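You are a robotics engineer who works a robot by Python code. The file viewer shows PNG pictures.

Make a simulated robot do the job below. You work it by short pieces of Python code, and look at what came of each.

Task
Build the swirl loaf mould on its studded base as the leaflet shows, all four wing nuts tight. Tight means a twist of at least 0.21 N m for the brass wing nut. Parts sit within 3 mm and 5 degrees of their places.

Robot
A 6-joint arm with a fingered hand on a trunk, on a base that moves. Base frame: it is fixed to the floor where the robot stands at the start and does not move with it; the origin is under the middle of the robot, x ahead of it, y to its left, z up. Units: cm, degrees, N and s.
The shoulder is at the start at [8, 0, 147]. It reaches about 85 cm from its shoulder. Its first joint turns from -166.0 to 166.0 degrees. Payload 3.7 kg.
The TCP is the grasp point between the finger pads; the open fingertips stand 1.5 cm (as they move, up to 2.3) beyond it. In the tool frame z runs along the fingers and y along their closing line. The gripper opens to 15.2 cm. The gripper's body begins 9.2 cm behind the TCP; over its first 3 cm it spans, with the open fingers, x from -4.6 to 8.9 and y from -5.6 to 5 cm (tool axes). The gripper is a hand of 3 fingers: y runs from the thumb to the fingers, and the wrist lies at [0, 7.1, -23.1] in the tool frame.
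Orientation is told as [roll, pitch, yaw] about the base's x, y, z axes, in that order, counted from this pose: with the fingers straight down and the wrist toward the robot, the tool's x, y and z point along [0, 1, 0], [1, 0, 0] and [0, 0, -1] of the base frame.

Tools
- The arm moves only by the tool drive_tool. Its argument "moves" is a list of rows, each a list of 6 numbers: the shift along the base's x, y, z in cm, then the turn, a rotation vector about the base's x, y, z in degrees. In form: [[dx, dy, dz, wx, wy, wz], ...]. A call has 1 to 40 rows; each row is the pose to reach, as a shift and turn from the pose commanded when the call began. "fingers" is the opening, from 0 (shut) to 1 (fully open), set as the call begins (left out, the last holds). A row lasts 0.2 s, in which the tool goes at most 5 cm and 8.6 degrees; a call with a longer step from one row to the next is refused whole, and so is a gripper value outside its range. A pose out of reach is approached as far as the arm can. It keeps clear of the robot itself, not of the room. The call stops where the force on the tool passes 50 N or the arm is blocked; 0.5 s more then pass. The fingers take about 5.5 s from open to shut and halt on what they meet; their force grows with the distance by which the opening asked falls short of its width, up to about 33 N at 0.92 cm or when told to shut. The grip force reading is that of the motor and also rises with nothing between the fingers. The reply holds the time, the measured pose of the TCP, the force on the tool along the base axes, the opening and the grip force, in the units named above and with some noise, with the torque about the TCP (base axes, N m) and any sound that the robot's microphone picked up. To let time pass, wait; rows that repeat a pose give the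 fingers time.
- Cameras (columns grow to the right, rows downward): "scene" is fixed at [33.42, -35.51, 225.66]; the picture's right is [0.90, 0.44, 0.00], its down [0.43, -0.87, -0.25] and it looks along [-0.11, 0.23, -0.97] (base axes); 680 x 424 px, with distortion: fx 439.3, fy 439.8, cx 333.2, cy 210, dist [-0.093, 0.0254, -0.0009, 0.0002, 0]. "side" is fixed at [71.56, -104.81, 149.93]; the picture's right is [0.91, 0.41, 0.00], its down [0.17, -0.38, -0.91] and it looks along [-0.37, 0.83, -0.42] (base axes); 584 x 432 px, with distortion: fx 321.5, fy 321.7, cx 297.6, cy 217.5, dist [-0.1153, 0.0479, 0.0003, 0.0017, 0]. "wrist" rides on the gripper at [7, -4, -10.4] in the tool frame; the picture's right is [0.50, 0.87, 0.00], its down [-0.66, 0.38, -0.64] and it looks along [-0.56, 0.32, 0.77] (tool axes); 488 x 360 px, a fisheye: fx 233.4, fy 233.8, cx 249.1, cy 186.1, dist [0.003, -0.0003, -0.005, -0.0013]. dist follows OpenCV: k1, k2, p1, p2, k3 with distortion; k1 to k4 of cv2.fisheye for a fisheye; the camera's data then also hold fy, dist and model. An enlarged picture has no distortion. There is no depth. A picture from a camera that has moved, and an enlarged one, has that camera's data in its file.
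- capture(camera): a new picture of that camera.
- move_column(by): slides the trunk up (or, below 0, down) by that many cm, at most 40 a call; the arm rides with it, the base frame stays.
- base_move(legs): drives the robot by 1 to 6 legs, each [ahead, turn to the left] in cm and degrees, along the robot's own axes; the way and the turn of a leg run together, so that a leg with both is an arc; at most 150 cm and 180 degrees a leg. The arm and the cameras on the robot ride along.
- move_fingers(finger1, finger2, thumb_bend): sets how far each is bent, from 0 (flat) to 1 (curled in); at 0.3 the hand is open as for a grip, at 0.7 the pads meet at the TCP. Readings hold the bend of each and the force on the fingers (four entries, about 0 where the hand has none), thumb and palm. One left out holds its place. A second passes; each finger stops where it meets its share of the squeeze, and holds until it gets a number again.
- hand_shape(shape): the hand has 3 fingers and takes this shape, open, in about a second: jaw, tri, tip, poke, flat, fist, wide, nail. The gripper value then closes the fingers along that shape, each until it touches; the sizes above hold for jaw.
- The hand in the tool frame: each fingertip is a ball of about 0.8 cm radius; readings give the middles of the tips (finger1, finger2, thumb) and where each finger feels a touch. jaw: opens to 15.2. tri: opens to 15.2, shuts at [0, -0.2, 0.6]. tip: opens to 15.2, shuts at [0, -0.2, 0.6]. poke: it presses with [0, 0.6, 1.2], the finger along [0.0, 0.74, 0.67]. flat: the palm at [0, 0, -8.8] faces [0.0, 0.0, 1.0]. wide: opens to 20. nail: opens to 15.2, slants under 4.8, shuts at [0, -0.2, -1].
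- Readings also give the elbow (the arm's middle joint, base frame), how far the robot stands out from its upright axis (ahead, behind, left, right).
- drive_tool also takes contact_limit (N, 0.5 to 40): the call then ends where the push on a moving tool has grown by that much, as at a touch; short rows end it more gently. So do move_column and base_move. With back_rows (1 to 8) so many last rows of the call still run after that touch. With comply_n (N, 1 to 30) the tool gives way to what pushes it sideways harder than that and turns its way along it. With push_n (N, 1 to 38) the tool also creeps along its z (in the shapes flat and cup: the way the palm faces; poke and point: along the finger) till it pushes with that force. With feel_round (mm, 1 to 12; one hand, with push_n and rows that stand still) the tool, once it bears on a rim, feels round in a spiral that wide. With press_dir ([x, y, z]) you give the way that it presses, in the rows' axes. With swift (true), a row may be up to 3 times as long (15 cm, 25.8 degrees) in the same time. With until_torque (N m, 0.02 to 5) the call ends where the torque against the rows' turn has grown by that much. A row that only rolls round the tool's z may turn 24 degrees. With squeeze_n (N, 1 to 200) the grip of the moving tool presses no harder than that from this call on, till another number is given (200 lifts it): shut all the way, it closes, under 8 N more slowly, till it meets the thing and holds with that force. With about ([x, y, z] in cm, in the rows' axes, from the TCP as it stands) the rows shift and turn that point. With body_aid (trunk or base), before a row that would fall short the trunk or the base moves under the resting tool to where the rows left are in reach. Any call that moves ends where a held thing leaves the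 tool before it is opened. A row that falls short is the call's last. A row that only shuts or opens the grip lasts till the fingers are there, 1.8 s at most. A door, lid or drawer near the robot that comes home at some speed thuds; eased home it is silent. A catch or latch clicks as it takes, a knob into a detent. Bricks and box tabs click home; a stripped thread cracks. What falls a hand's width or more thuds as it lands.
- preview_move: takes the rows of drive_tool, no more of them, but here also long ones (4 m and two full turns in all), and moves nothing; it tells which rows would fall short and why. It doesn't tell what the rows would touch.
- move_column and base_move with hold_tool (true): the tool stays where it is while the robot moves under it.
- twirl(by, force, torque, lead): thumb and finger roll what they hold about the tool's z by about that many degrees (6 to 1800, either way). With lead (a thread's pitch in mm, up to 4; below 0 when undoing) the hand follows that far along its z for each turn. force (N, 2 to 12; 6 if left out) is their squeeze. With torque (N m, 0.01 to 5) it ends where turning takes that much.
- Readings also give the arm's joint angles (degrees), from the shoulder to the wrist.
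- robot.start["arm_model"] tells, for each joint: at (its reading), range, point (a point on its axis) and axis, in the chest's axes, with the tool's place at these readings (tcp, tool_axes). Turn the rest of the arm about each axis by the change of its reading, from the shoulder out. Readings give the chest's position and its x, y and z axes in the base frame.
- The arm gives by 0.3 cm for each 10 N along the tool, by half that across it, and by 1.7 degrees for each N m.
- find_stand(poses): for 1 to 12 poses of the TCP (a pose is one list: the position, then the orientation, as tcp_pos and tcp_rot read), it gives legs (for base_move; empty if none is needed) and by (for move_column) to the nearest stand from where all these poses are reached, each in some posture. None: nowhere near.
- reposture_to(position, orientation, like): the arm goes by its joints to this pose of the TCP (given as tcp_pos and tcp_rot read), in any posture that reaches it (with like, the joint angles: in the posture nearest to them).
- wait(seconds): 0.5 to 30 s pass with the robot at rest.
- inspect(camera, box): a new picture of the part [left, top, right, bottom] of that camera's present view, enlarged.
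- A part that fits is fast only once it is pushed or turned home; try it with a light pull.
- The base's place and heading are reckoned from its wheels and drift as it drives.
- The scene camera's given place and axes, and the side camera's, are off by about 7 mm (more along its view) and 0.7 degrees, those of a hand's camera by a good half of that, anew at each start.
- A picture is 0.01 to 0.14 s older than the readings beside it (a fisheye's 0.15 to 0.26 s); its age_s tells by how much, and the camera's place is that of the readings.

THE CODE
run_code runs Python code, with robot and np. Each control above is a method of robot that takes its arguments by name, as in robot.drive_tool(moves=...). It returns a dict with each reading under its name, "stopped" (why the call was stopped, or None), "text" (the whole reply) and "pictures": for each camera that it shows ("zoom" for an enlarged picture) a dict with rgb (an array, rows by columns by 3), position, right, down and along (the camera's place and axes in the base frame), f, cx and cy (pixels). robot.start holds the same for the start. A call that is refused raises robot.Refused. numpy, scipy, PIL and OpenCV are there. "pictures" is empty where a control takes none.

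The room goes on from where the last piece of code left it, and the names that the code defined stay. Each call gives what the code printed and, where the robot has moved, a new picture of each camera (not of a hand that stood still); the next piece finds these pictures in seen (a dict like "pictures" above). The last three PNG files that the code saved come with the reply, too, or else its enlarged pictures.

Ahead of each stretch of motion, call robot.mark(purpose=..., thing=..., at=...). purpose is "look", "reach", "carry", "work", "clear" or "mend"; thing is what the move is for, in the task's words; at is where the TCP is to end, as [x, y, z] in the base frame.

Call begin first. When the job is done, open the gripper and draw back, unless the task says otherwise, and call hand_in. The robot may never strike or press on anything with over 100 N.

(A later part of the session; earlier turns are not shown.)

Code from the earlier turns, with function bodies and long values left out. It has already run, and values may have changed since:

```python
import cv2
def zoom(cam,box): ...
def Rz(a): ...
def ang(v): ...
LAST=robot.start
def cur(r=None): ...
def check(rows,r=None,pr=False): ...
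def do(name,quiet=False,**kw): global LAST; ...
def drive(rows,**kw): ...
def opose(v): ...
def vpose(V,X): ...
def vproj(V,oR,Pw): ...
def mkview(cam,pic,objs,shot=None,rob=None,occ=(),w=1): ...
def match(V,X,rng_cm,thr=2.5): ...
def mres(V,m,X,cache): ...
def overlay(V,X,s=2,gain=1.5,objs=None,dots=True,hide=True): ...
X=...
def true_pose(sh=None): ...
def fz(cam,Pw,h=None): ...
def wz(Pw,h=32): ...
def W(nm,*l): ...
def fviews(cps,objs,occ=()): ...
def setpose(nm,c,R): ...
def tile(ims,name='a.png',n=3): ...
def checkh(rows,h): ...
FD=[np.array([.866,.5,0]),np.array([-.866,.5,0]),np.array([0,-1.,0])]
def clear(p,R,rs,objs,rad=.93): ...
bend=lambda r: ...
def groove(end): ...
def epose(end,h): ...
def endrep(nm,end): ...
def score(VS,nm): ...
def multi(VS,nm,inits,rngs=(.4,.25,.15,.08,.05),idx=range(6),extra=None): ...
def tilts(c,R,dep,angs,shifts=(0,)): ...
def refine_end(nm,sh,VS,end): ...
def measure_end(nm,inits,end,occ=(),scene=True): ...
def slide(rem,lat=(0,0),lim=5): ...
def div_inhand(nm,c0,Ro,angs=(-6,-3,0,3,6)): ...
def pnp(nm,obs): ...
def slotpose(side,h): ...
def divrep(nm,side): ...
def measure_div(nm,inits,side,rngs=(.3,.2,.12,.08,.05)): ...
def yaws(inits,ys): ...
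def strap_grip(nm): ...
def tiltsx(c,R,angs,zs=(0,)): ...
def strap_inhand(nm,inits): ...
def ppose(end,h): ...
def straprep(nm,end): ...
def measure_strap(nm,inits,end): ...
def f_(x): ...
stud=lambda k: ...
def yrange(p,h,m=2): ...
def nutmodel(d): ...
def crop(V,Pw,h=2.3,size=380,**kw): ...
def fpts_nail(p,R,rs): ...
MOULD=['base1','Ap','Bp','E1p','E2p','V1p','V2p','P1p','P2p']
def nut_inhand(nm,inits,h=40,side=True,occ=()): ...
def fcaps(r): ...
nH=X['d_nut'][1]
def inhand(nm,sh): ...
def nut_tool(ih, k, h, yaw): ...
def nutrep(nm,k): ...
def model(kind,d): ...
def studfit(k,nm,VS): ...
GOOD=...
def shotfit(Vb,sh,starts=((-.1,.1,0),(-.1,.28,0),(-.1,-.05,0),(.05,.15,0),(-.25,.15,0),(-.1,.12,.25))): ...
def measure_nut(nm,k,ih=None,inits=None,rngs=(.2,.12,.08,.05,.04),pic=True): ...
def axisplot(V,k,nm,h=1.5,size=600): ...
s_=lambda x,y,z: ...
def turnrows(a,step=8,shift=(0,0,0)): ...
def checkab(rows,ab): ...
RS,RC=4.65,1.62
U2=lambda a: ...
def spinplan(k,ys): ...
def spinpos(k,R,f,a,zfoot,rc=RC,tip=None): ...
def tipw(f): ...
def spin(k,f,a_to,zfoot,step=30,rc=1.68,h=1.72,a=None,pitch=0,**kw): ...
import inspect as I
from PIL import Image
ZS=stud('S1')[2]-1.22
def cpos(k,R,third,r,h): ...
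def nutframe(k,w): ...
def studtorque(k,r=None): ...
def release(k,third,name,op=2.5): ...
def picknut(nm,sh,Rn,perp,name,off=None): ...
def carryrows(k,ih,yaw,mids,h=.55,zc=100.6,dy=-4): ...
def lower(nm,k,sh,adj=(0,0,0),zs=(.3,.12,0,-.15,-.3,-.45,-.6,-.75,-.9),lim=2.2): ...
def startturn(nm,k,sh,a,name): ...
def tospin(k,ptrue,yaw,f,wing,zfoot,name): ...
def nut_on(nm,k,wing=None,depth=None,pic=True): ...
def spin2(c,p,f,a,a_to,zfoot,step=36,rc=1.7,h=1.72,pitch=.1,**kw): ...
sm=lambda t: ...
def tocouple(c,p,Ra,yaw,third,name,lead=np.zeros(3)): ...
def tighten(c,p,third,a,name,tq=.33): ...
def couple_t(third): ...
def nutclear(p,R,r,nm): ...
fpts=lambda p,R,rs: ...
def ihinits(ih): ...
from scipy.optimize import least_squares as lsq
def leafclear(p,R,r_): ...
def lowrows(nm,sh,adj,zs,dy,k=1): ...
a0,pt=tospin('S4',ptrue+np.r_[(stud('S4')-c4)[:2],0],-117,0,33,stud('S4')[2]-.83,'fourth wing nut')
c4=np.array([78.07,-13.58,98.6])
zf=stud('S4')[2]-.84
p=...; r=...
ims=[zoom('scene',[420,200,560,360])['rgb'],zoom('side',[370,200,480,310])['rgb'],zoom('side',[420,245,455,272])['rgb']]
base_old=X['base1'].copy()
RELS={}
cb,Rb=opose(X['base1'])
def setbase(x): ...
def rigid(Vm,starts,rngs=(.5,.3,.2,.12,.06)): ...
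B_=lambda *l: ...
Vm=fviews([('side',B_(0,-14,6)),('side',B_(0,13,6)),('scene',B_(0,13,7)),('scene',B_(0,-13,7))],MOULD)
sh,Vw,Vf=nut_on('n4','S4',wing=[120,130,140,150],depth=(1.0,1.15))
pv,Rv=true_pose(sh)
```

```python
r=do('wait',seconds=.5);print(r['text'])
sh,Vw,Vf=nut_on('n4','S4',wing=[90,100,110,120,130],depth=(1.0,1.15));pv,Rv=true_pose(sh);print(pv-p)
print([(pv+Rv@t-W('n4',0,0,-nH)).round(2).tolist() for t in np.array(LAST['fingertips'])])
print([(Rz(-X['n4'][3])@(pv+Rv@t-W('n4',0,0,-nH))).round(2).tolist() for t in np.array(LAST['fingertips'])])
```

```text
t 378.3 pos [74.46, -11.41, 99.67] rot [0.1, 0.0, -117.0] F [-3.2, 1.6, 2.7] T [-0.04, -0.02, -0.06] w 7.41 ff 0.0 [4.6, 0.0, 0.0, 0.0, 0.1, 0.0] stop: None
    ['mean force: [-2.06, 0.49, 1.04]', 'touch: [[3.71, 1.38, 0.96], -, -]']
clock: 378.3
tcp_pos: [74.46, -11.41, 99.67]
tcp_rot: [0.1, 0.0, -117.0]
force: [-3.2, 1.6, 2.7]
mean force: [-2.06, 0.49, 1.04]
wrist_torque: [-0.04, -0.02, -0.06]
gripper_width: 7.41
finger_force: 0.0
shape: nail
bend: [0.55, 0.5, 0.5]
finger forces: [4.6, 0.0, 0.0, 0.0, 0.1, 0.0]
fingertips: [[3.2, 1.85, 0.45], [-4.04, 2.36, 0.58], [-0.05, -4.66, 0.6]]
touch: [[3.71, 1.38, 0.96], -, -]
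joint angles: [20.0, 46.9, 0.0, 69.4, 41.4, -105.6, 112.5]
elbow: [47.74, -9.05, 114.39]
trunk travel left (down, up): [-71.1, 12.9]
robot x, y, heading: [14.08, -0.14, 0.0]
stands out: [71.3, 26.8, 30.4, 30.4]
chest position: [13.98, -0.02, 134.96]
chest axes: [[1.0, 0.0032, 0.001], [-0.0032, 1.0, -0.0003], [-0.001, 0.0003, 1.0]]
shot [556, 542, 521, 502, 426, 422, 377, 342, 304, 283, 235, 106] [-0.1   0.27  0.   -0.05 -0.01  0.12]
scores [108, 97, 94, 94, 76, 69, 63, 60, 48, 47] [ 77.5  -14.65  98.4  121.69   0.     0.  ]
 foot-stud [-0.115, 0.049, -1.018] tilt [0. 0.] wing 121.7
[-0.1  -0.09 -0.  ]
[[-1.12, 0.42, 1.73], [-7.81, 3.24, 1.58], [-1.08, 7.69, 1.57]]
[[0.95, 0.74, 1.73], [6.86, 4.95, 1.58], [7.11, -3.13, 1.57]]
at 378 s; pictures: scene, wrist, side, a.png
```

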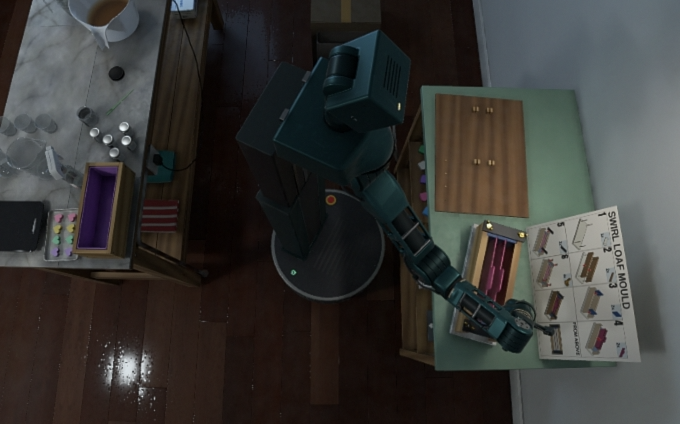

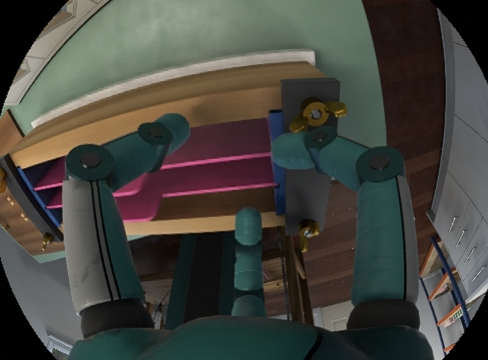

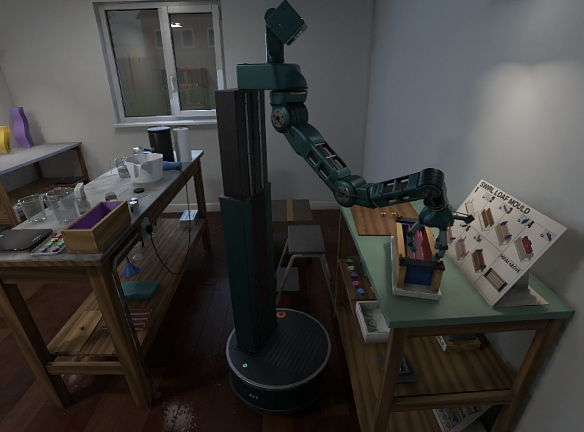

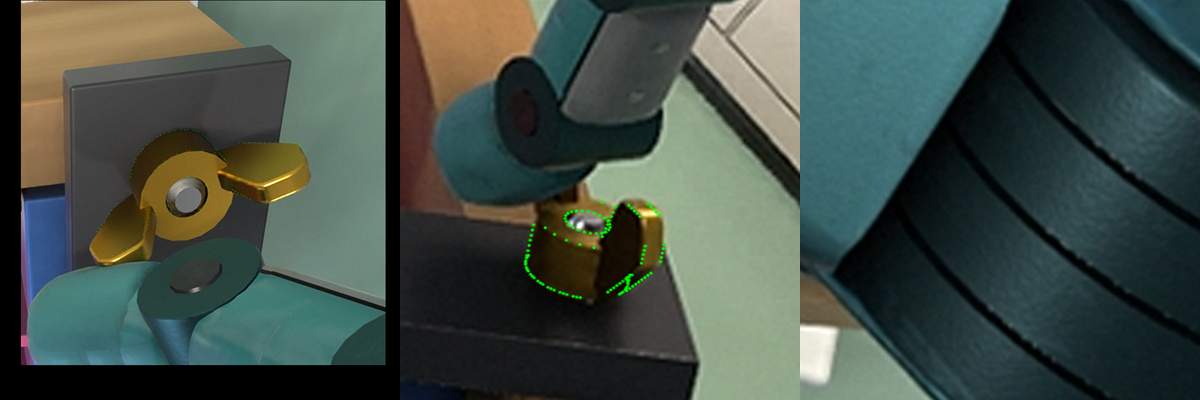

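```python
c4=np.array([77.54,-14.66,98.4]);RSP=Rv;p=pv.copy();zf=stud('S4')[2]-1.1
tip=FD[0]*(RS-.03)+[0,0,.6];a0=158;pt=np.r_[c4[:2],0]+U2(a0)*1.75;pt[2]=zf+1.78;pt=pt-RSP@tip;print(pt-p)
robot.mark(purpose='mend',thing='fourth wing nut',at=pt.round(2).tolist())
r=drive([s_(*((pt-p)*t)) for t in (.35,.7,1,1,1)]);p=pt;print(r['fingertips'])
sh,Vw,Vf=nut_on('n4','S4',wing=[100,110,120,130],depth=(1.0,1.15));pv,Rv=true_pose(sh);print(pv-p)
print([(Rz(-X['n4'][3])@(pv+Rv@t-W('n4',0,0,-nH))).round(2).tolist() for t in np.array(LAST['fingertips'])])
```

```text
[-0.96  1.    0.12]
t 379.8 pos [73.61, -10.31, 100.11] rot [0.3, -0.1, -116.8] F [-1.1, 1.2, 1.1] T [-0.09, -0.06, -0.01] w 7.78 ff 0.0 [2.9, 0.0, 0.1, 0.0, 0.0, 0.0] stop: None
    ['mean force: [-2.07, 1.94, 2.27]', 'touch: [[5.01, 2.33, 1.3], -, -]', "joints allow a turn about the tool's z of: [60.0, -10.0]"]
[[4.43, 2.61, 0.77], [-4.04, 2.36, 0.58], [-0.05, -4.66, 0.6]]
shot [652, 500, 465, 451, 431, 359, 351, 333, 317, 311, 243, 213] [-0.15  0.33 -0.33 -0.32  0.15  0.21]
scores [102, 78, 68, 65, 62, 61, 55, 53] [ 77.5  -14.65  98.4  120.22   0.     0.  ]
 foot-stud [-0.11, 0.049, -1.02] tilt [0. 0.] wing 120.2
[ 0.07  0.15 -0.01]
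[[0.93, 0.9, 1.55], [8.16, 5.33, 1.69], [8.66, -2.73, 1.64]]
at 380 s; pictures: scene, wrist, side, a.png
```

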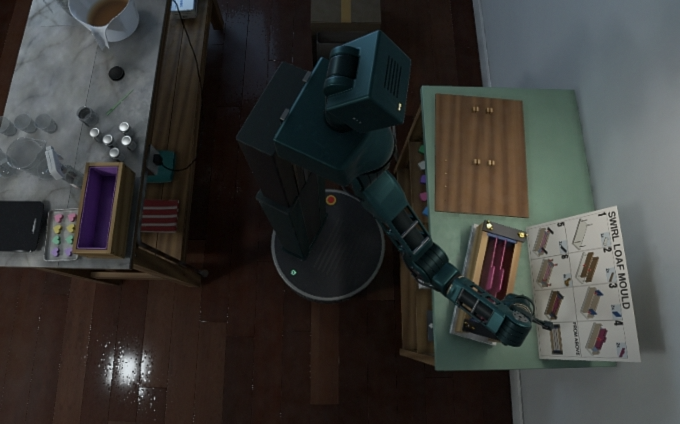

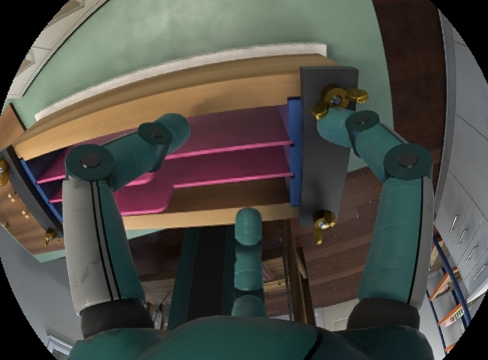

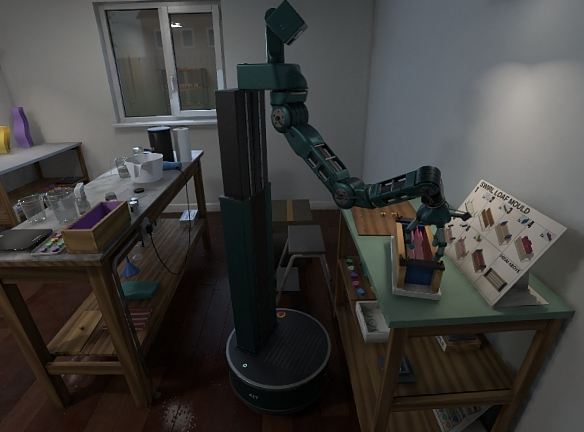

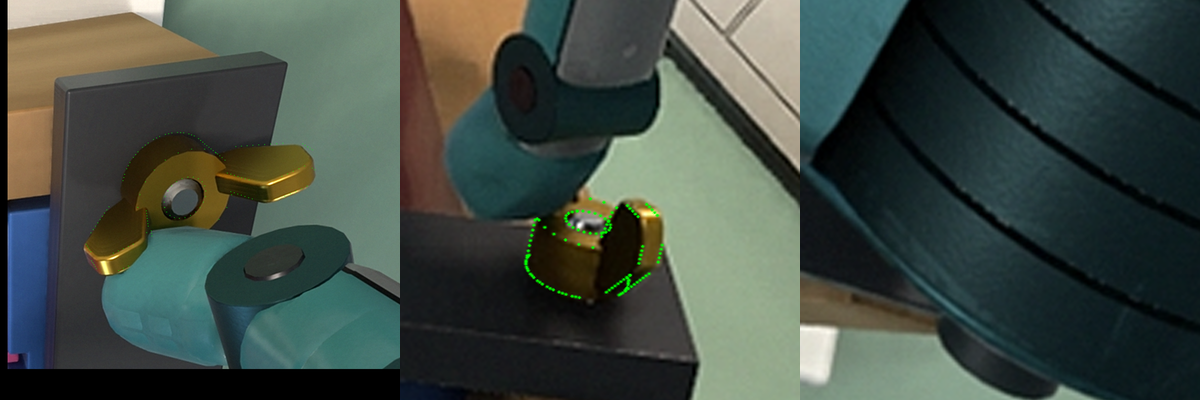

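```python
p=(p+pv)/2;c4=np.array([77.52,-14.66,98.4]);zf=stud('S4')[2]-1.07
robot.mark(purpose='work',thing='fourth wing nut',at=(p-[0,0,.1]).round(2).tolist())
r,p=spin2(c4,p,0,a0,-900,zf,step=25,rc=1.64,h=1.85,contact_limit=8);print(r['fingertips'])
sh,Vw,Vf=nut_on('n4','S4',depth=(1.2,));pv,Rv=true_pose(sh);print(pv-p)
print([(Rz(-X['n4'][3])@(pv+Rv@t-W('n4',0,0,-nH))).round(2).tolist() for t in np.array(LAST['fingertips'])])
```

```text
t 381.2 pos [74.61, -9.8, 99.86] rot [-0.3, -0.5, -117.8] F [-0.8, -0.5, 0.4] T [0.02, 0.0, -0.01] w 7.45 ff 0.0 [0.0, 0.1, 0.0, 0.1, 0.0, 0.0] stop: stopped in row 3: the force on the tool changed by as much as was asked; the commanded pose now lies on the row's line, as far along as the tool got
    ["joints allow a turn about the tool's z of: [60.0, -20.0]", "stopped in row 3: the force on the tool changed by as much as was asked; the commanded pose now lies on the row's line, as far along as the tool got"]
 tip angle 116 radius 1.4 z over strap 1.6 off [-0.18  0.25 -0.32]
[[3.95, 2.32, 0.64], [-4.04, 2.36, 0.58], [-0.05, -4.66, 0.6]]
shot [648, 595, 504, 471, 366, 341, 274, 262, 247, 237, 228, 165] [-0.29  0.24 -0.27 -0.38  0.13 -0.19]
scores [56, 43, 38, 35, 34, 29, 28, 25, 24] [ 77.53 -14.67  98.39  59.14   0.     0.  ]
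 foot-stud [-0.082, 0.03, -1.028] tilt [0. 0.] wing 59.1
[-0.1  -0.02  0.05]
[[0.61, 1.31, 1.47], [0.17, 9.29, 1.56], [7.38, 5.66, 1.42]]
at 381 s; pictures: scene, wrist, side, a.png
```

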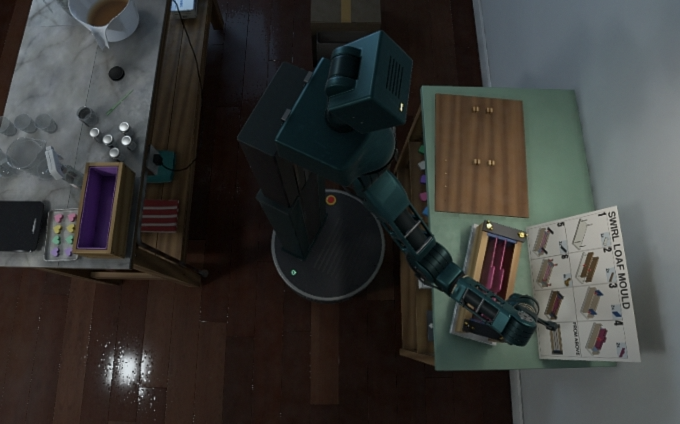

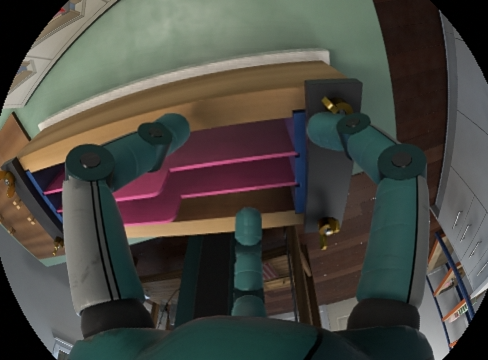

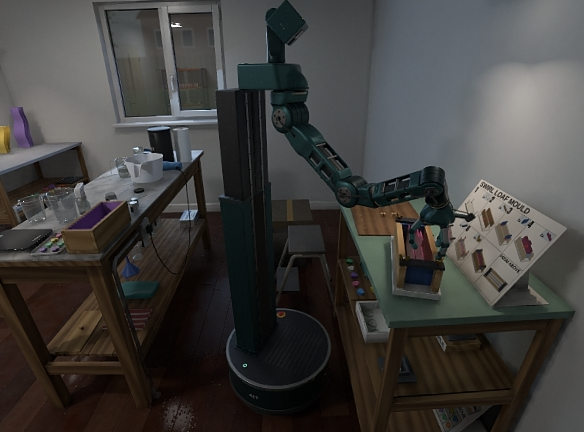

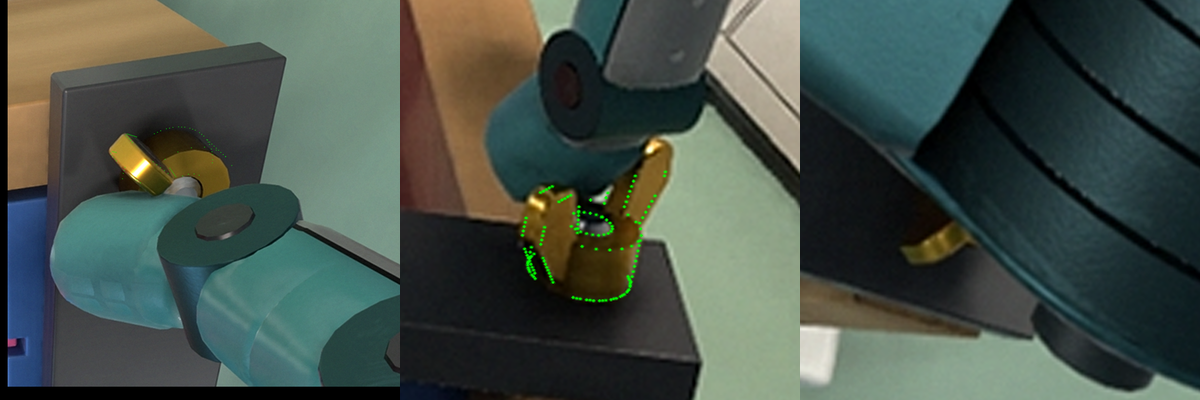

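```python
p=pv.copy();RSP=Rv;c4=np.array([77.52,-14.66,98.4]);zf=stud('S4')[2]-1.03
r,p=spin2(c4,p,0,145,-950,zf,step=25,rc=1.74,h=1.88,contact_limit=7);print(r['fingertips'])
sh,Vw,Vf=nut_on('n4','S4',depth=(1.2,));pv,Rv=true_pose(sh);print(pv-p)
print([(Rz(-X['n4'][3])@(pv+Rv@t-W('n4',0,0,-nH))).round(2).tolist() for t in np.array(LAST['fingertips'])])
```

```text
t 386.9 pos [74.65, -9.55, 100.0] rot [-0.3, -0.7, -118.4] F [-0.4, -1.2, 0.1] T [-0.01, 0.0, 0.03] w 7.45 ff 0.0 [0.0, 0.0, 0.0, 0.1, 0.0, 0.0] stop: stopped in row 18: the force on the tool changed by as much as was asked; the commanded pose now lies on the row's line, as far along as the tool got
    ["joints allow a turn about the tool's z of: [60.0, -20.0]", "stopped in row 18: the force on the tool changed by as much as was asked; the commanded pose now lies on the row's line, as far along as the tool got"]
 tip angle 115 radius 1.74 z over strap 1.85 off [-0.29  0.24 -0.27]
[[3.9, 2.19, 0.59], [-4.04, 2.36, 0.58], [-0.05, -4.66, 0.6]]
shot [598, 536, 472, 414, 394, 345, 331, 275, 258, 217, 210, 199] [-0.22  0.31 -0.24 -0.31  0.    0.04]
scores [63, 52, 49, 46, 44, 41, 40, 39, 38] [ 77.55 -14.69  98.36  57.59   0.     0.  ]
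 foot-stud [-0.068, 0.011, -1.059] tilt [0. 0.] wing 57.6
[0.06 0.08 0.04]
[[1.01, 1.51, 1.73], [0.28, 9.42, 1.77], [7.57, 5.93, 1.62]]
at 387 s; pictures: scene, wrist, side, a.png
```

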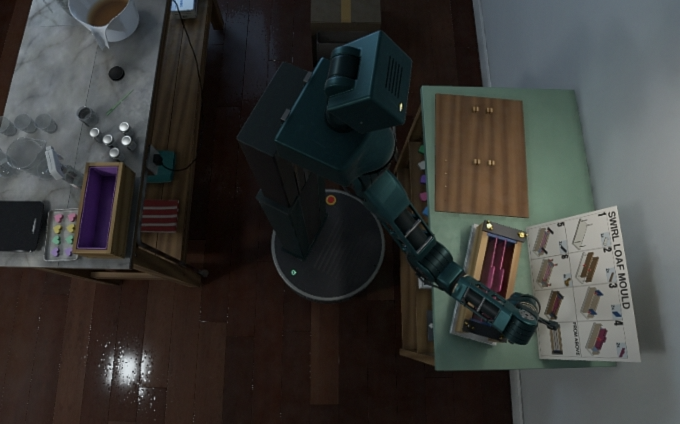

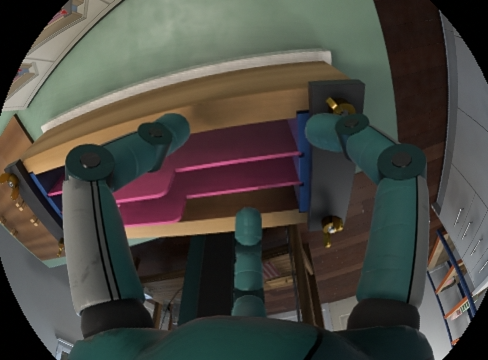

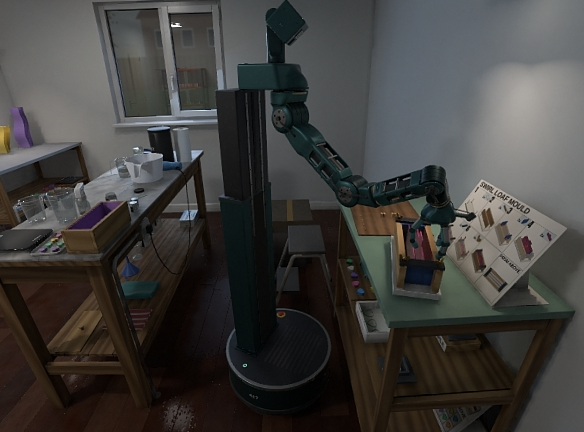

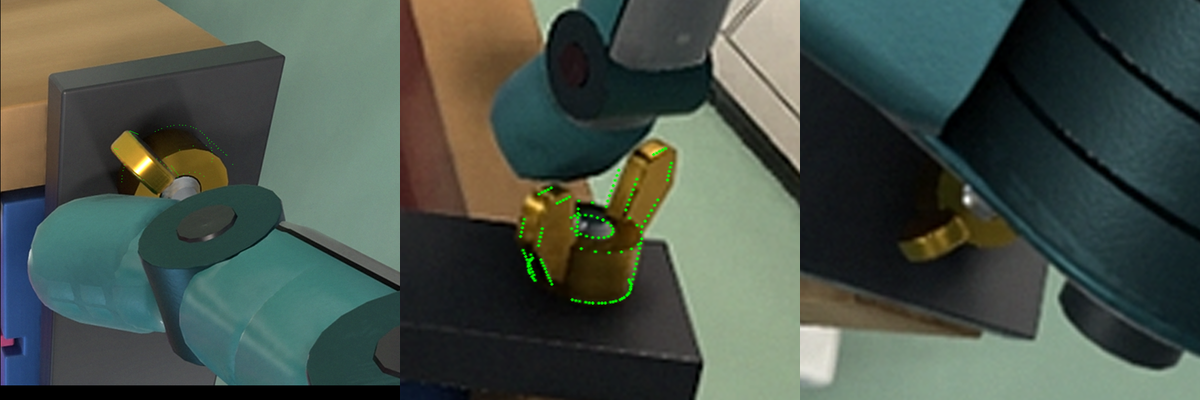

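```python
def zc(cam,Pw,h,size=640,g=.6,k=1.3):
    pic=fz(cam,Pw) if cam!='wrist' else wz(Pw,40);V=mkview(cam,pic,[],sh if cam=='wrist' else None,LAST,())
    oR=vpose(V,X);u,v=vproj(V,oR,np.array(Pw)[None])[0];s=h*V['pic']['f']/((Pw-oR[0])@oR[1][:,2]);k_=size/(2*s)
    M=np.array([[k_,0,-(u-s)*k_],[0,k_,-(v-s)*k_]]);return cv2.warpAffine(np.clip((V['pic']['rgb']/255.)**g*k*255,0,255).astype(np.uint8),M,(size,size),flags=cv2.INTER_CUBIC)
Vm=fviews([('side',B_(0,-14,6)),('side',B_(0,13,6)),('scene',B_(0,13,7)),('scene',B_(0,-13,7))],MOULD);rigid(Vm,[X['base1'].copy()],rngs=(.3,.15,.06))
tile([zc('side',stud('S4'),2.2,520),zc('side',stud('S3'),2.2,520),zc('scene',stud('S4'),2.2,520),zc('wrist',stud('S4'),2.2,520),zc('wrist',stud('S3'),2.2,520)])
```

```text
[(1892, [69.8, -0.62, 10.43])]
at 387 s; pictures: a.png
```

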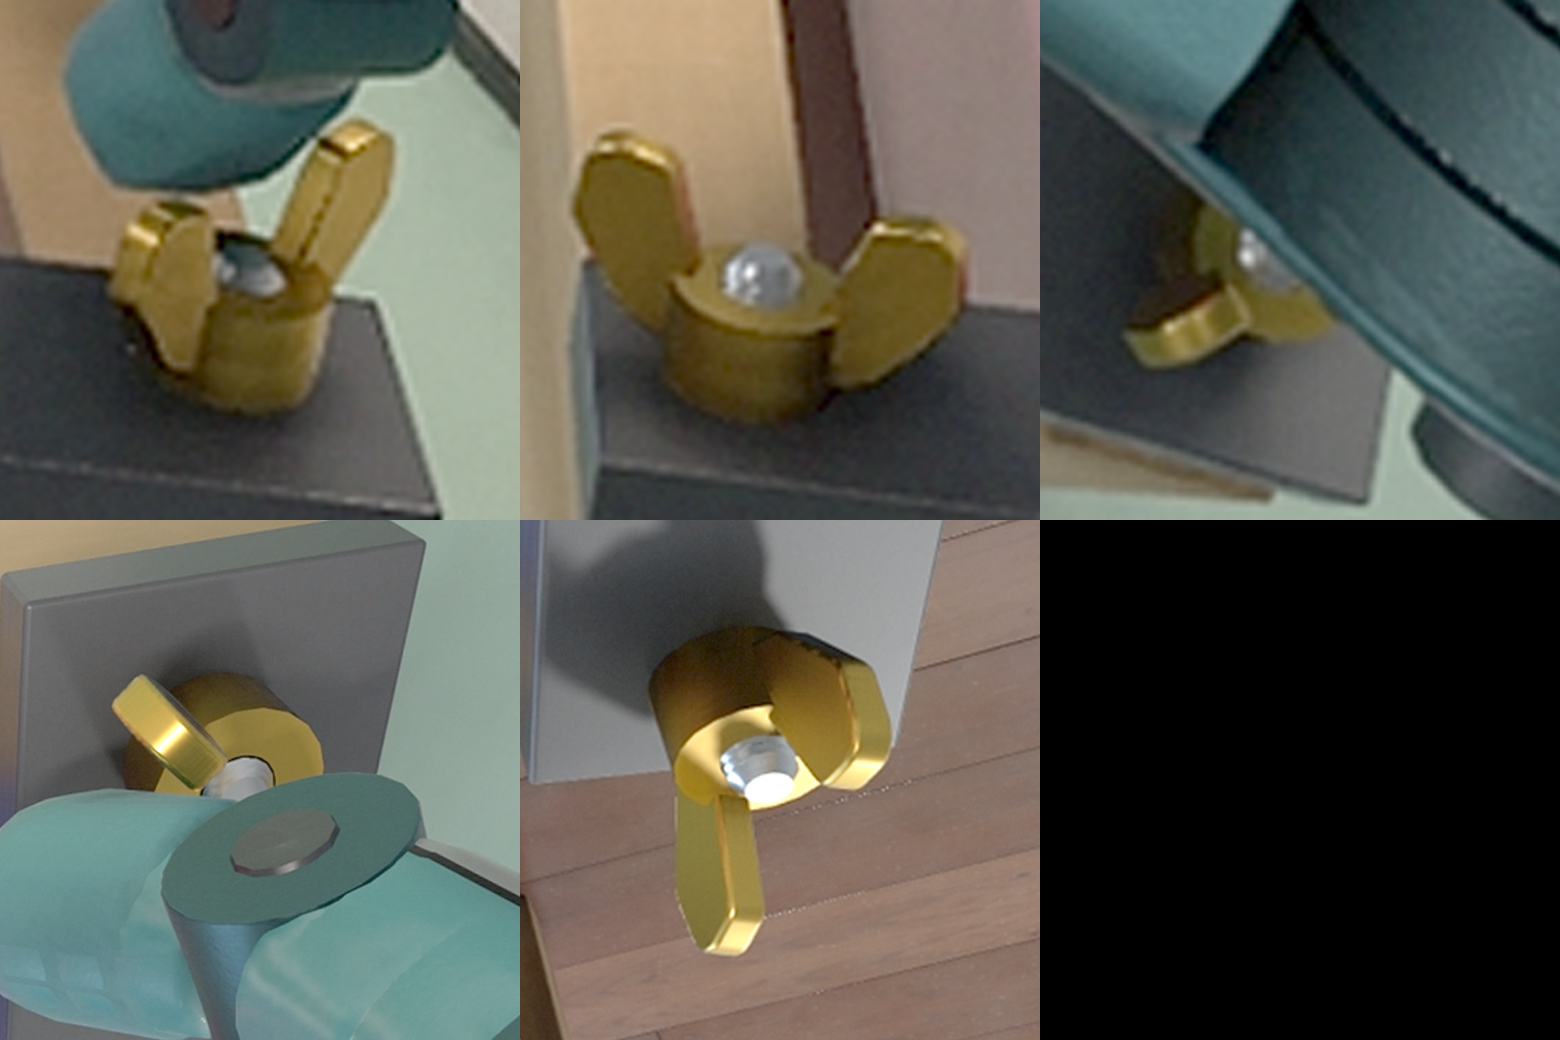

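```python
p=pv.copy();RSP=Rv;c4=np.array([77.55,-14.68,98.4]);zf=stud('S4')[2]-1.1
r,p=spin2(c4,p,0,120,-600,zf,step=25,rc=1.64,h=1.85,contact_limit=7);print(r['fingertips'])
sh,Vw,Vf=nut_on('n4','S4',depth=(1.2,));pv,Rv=true_pose(sh);print(pv-p)
print([(Rz(-X['n4'][3])@(pv+Rv@t-W('n4',0,0,-nH))).round(2).tolist() for t in np.array(LAST['fingertips'])])
tile([zc('side',stud('S4'),2.2,520),zc('side',stud('S3'),2.2,520),zc('wrist',stud('S4'),2.2,520)],name='b.png')
```

```text
t 391.9 pos [74.79, -9.6, 99.94] rot [-0.6, -1.0, -119.1] F [0.4, 0.2, 0.1] T [0.03, 0.05, -0.02] w 7.48 ff 0.1 [0.0, 0.0, 0.0, 0.1, 0.0, 0.0] stop: stopped in row 17: the force on the tool changed by as much as was asked; the commanded pose now lies on the row's line, as far along as the tool got
    ["joints allow a turn about the tool's z of: [60.0, -20.0]", "stopped in row 17: the force on the tool changed by as much as was asked; the commanded pose now lies on the row's line, as far along as the tool got"]
 tip angle 112 radius 1.6 z over strap 1.88 off [-0.22  0.31 -0.24]
[[3.95, 2.3, 0.55], [-4.04, 2.36, 0.58], [-0.05, -4.66, 0.6]]
shot [513, 485, 470, 429, 399, 383, 368, 359, 340, 322, 269, 267] [-0.13  0.12 -0.16 -0.04  0.08 -0.28]
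scores [101, 71, 65, 62, 61, 56, 54, 53, 50] [ 77.61 -14.62  98.29  52.56   0.     0.  ]
 foot-stud [-0.047, 0.076, -1.125] tilt [0. 0.] wing 52.6
[ 0.09 -0.19  0.08]
[[0.54, 1.24, 1.83], [-0.64, 9.15, 1.9], [6.87, 6.18, 1.7]]
at 392 s; pictures: scene, wrist, side, a.png, b.png
```

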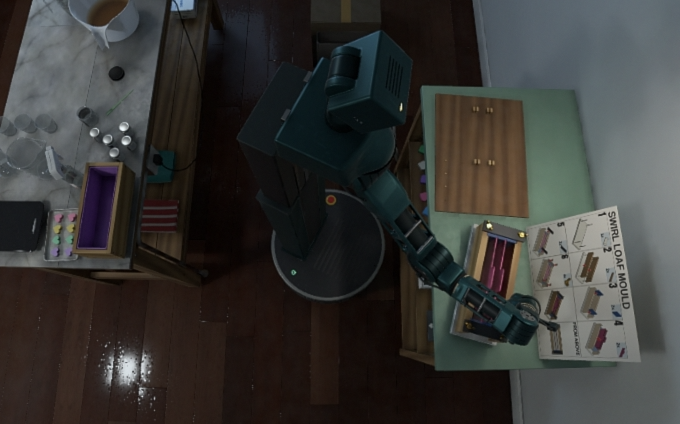

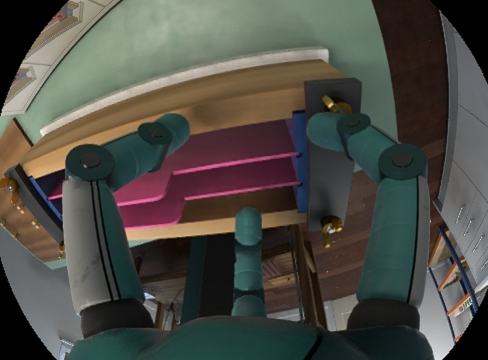

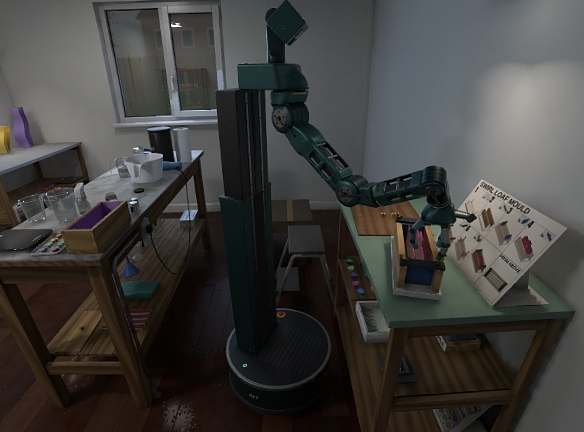

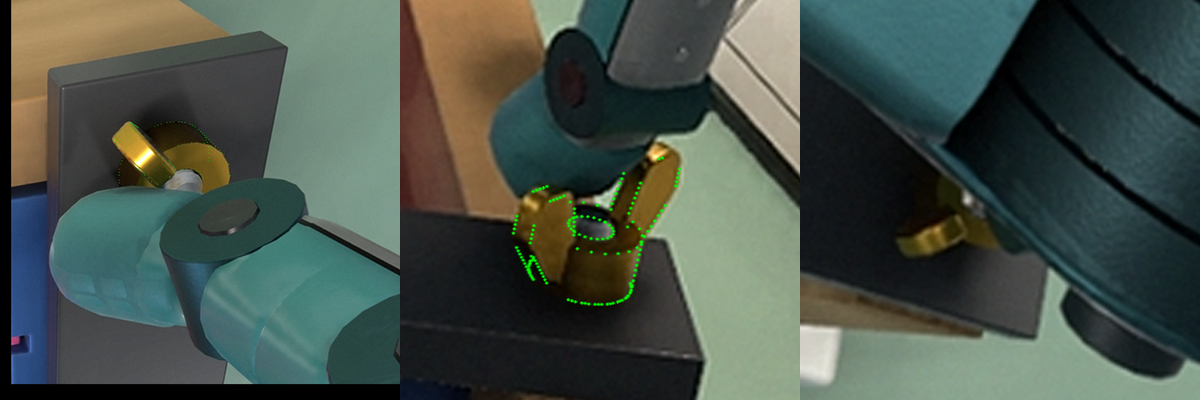

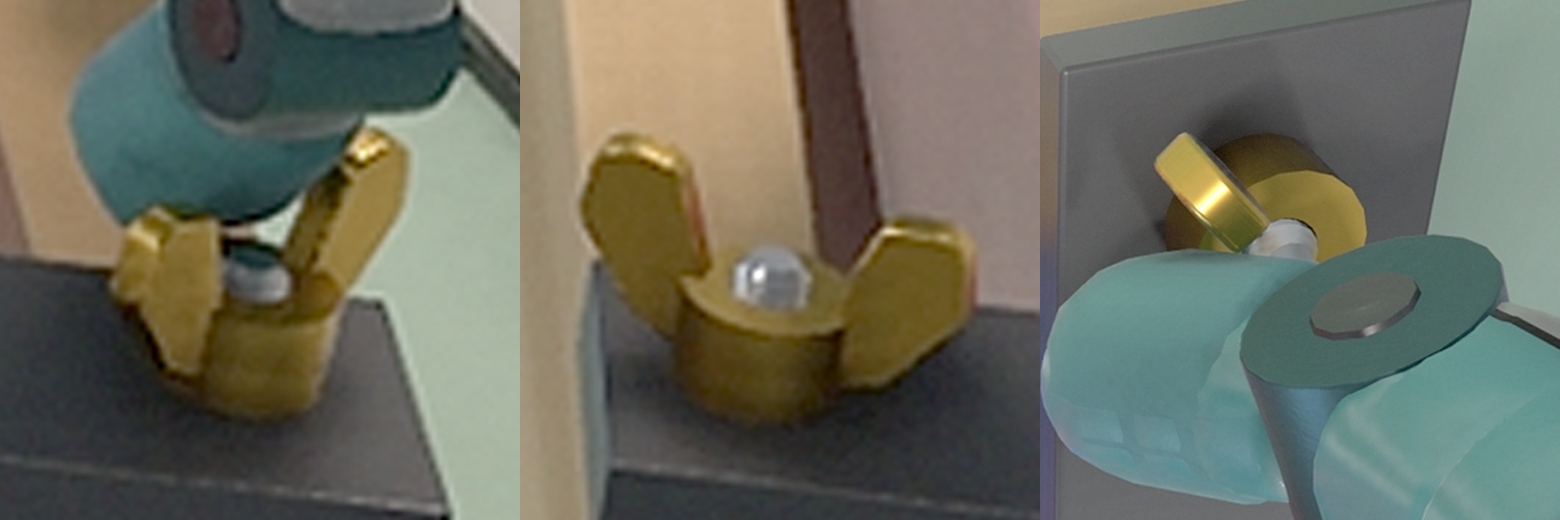

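```python
def zw(Pw,h,hh,size=760,g=.8,k=1.0):
    pic=wz(Pw,hh);V=mkview('wrist',pic,[],sh,LAST,())
    oR=vpose(V,X);u,v=vproj(V,oR,np.array(Pw)[None])[0];s=h*V['pic']['f']/((Pw-oR[0])@oR[1][:,2]);k_=size/(2*s)
    d=oR[0]-Pw;print('view tilt',np.degrees(np.arccos(d[2]/np.linalg.norm(d))).round(1),'px/cm',size/2/h)
    M=np.array([[k_,0,-(u-s)*k_],[0,k_,-(v-s)*k_]]);return cv2.warpAffine(np.clip((V['pic']['rgb']/255.)**g*k*255,0,255).astype(np.uint8),M,(size,size),flags=cv2.INTER_CUBIC)
tile([zw(stud('S4')-[0,0,.3],1.0,25),zw(stud('S3')-[0,0,.3],1.0,25)],name='b.png')
def avgside(Pw,h,n=8):
    return np.mean([zc('side',Pw,h,760,.7,1.2).astype(float) for i in range(n)],0).astype(np.uint8)
tile([avgside(stud('S4')-[0,0,.4],1.4),avgside(stud('S3')-[0,0,.4],1.4)],name='c.png')
```

```text
view tilt 32.1 px/cm 380.0
view tilt 55.2 px/cm 380.0
at 392 s; pictures: b.png, c.png
```

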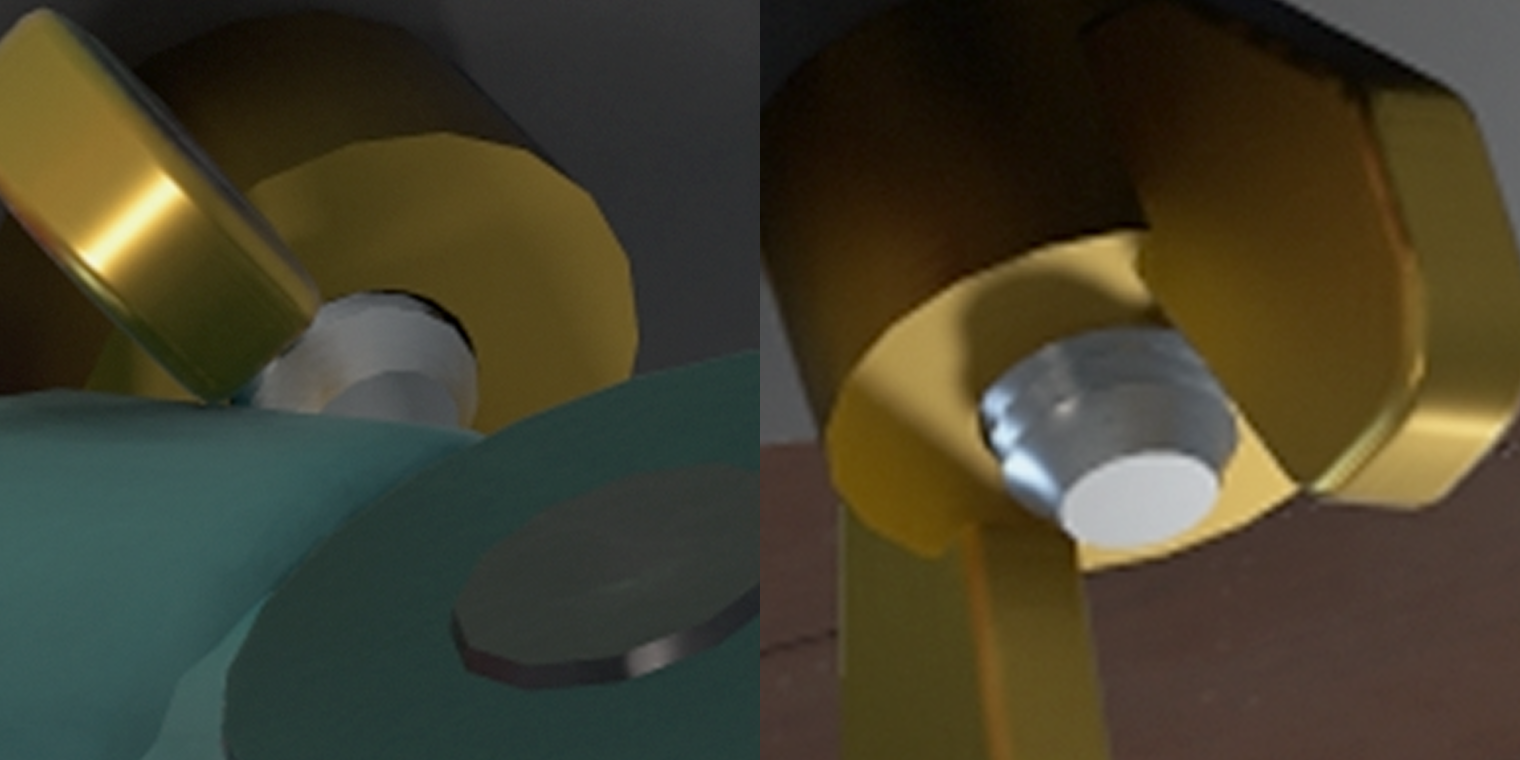

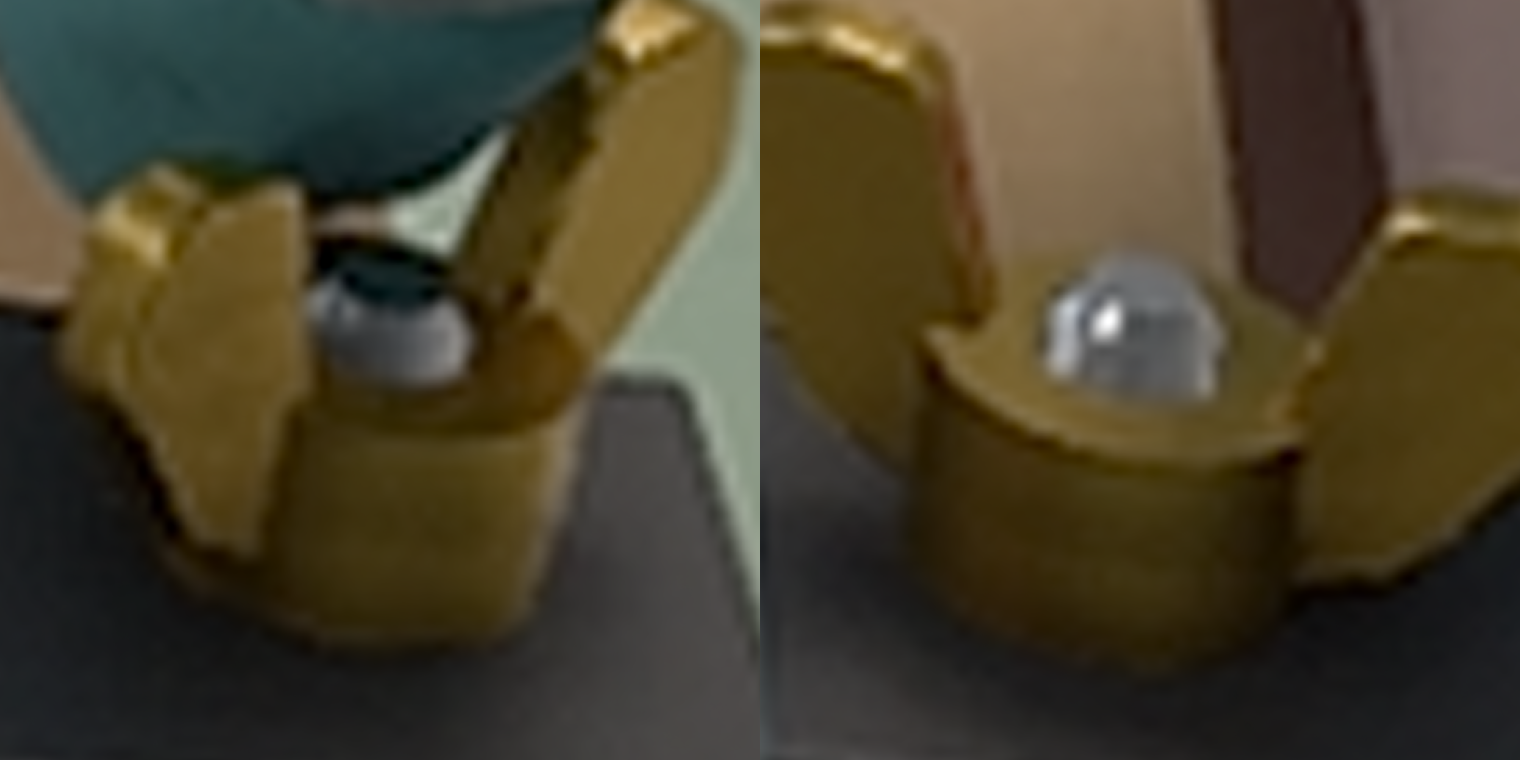

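```python
def spin3(c,p,f,a,a_to,zfoot,step=22,rc=1.6,h=1.78,ff=.4,**kw):
    n=int(np.ceil(abs(a_to)/step));tip=FD[f]*(RS-.03)+[0,0,.6];rows=[];u=RSP@FD[f];u[2]=0
    for i in range(n):
        b=a_to*(i+1)/n;q=np.r_[c[:2],0]+U2(a+b)*rc+u*ff*(U2(a+b-122)@u)*min(1,(i+1)/2);q[2]=max(zfoot+.1*b/360,ZS)+h;rows.append(np.r_[q-RSP@tip-p,0,0,0])
    m=check(rows);assert m>0,m
    p0=cur()[0];r=drive(rows,**kw)
    pn=p+rows[-1][:3] if r['stopped'] is None else p+cur()[0]-p0
    e=pn+RSP@np.array(r['fingertips'][f])-np.r_[c[:2],ZS];print(' tip angle',round(ang(e)),'radius',round(np.hypot(*e[:2]),2),'z over strap',round(e[2],2));return r,pn
p=pv*.7+p*.3;RSP=Rv;c4=np.array([77.61,-14.64,98.4]);zf=stud('S4')[2]-1.13
r,p=spin3(c4,p,0,118,-560,zf,contact_limit=7);print(r['fingertips'])
sh,Vw,Vf=nut_on('n4','S4',depth=(1.2,));pv,Rv=true_pose(sh);print(pv-p)
print([(Rz(-X['n4'][3])@(pv+Rv@t-W('n4',0,0,-nH))).round(2).tolist() for t in np.array(LAST['fingertips'])])
tile([zw(stud('S4')-[0,0,.3],1.0,25),avgside(stud('S4')-[0,0,.4],1.4,3)],name='b.png')
```

```text
t 397.2 pos [75.93, -9.42, 100.07] rot [-0.6, -1.1, -119.4] F [-1.4, 4.4, 1.8] T [-0.08, -0.06, 0.09] w 7.42 ff 0.0 [5.0, 0.1, 0.0, 0.1, 0.0, 0.0] stop: stopped in row 21: the force on the tool changed by as much as was asked; the commanded pose now lies on the row's line, as far along as the tool got
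    ['touch: [[4.63, 2.59, 0.58], -, -]', "joints allow a turn about the tool's z of: [60.0, -50.0]", "stopped in row 21: the force on the tool changed by as much as was asked; the commanded pose now lies on the row's line, as far along as the tool got"]
 tip angle 73 radius 1.71 z over strap 2.11
[[3.89, 2.12, 0.47], [-4.04, 2.36, 0.58], [-0.05, -4.66, 0.6]]
shot [676, 669, 538, 426, 373, 363, 356, 344, 333, 281, 278, 194] [-0.12  0.13 -0.15 -0.39  0.01 -0.1 ]
scores [53, 40, 38, 36, 36, 34, 32, 32, 27] [ 77.62 -14.68  98.24  32.94   0.     0.  ]
 foot-stud [-0.042, 0.013, -1.174] tilt [0. 0.] wing 32.9
[ 0.04 -0.05  0.03]
[[1.32, 1.07, 2.12], [-2.56, 7.99, 2.08], [5.5, 7.7, 1.85]]
view tilt 34.9 px/cm 380.0
at 397 s; pictures: scene, wrist, side, a.png, b.png
```

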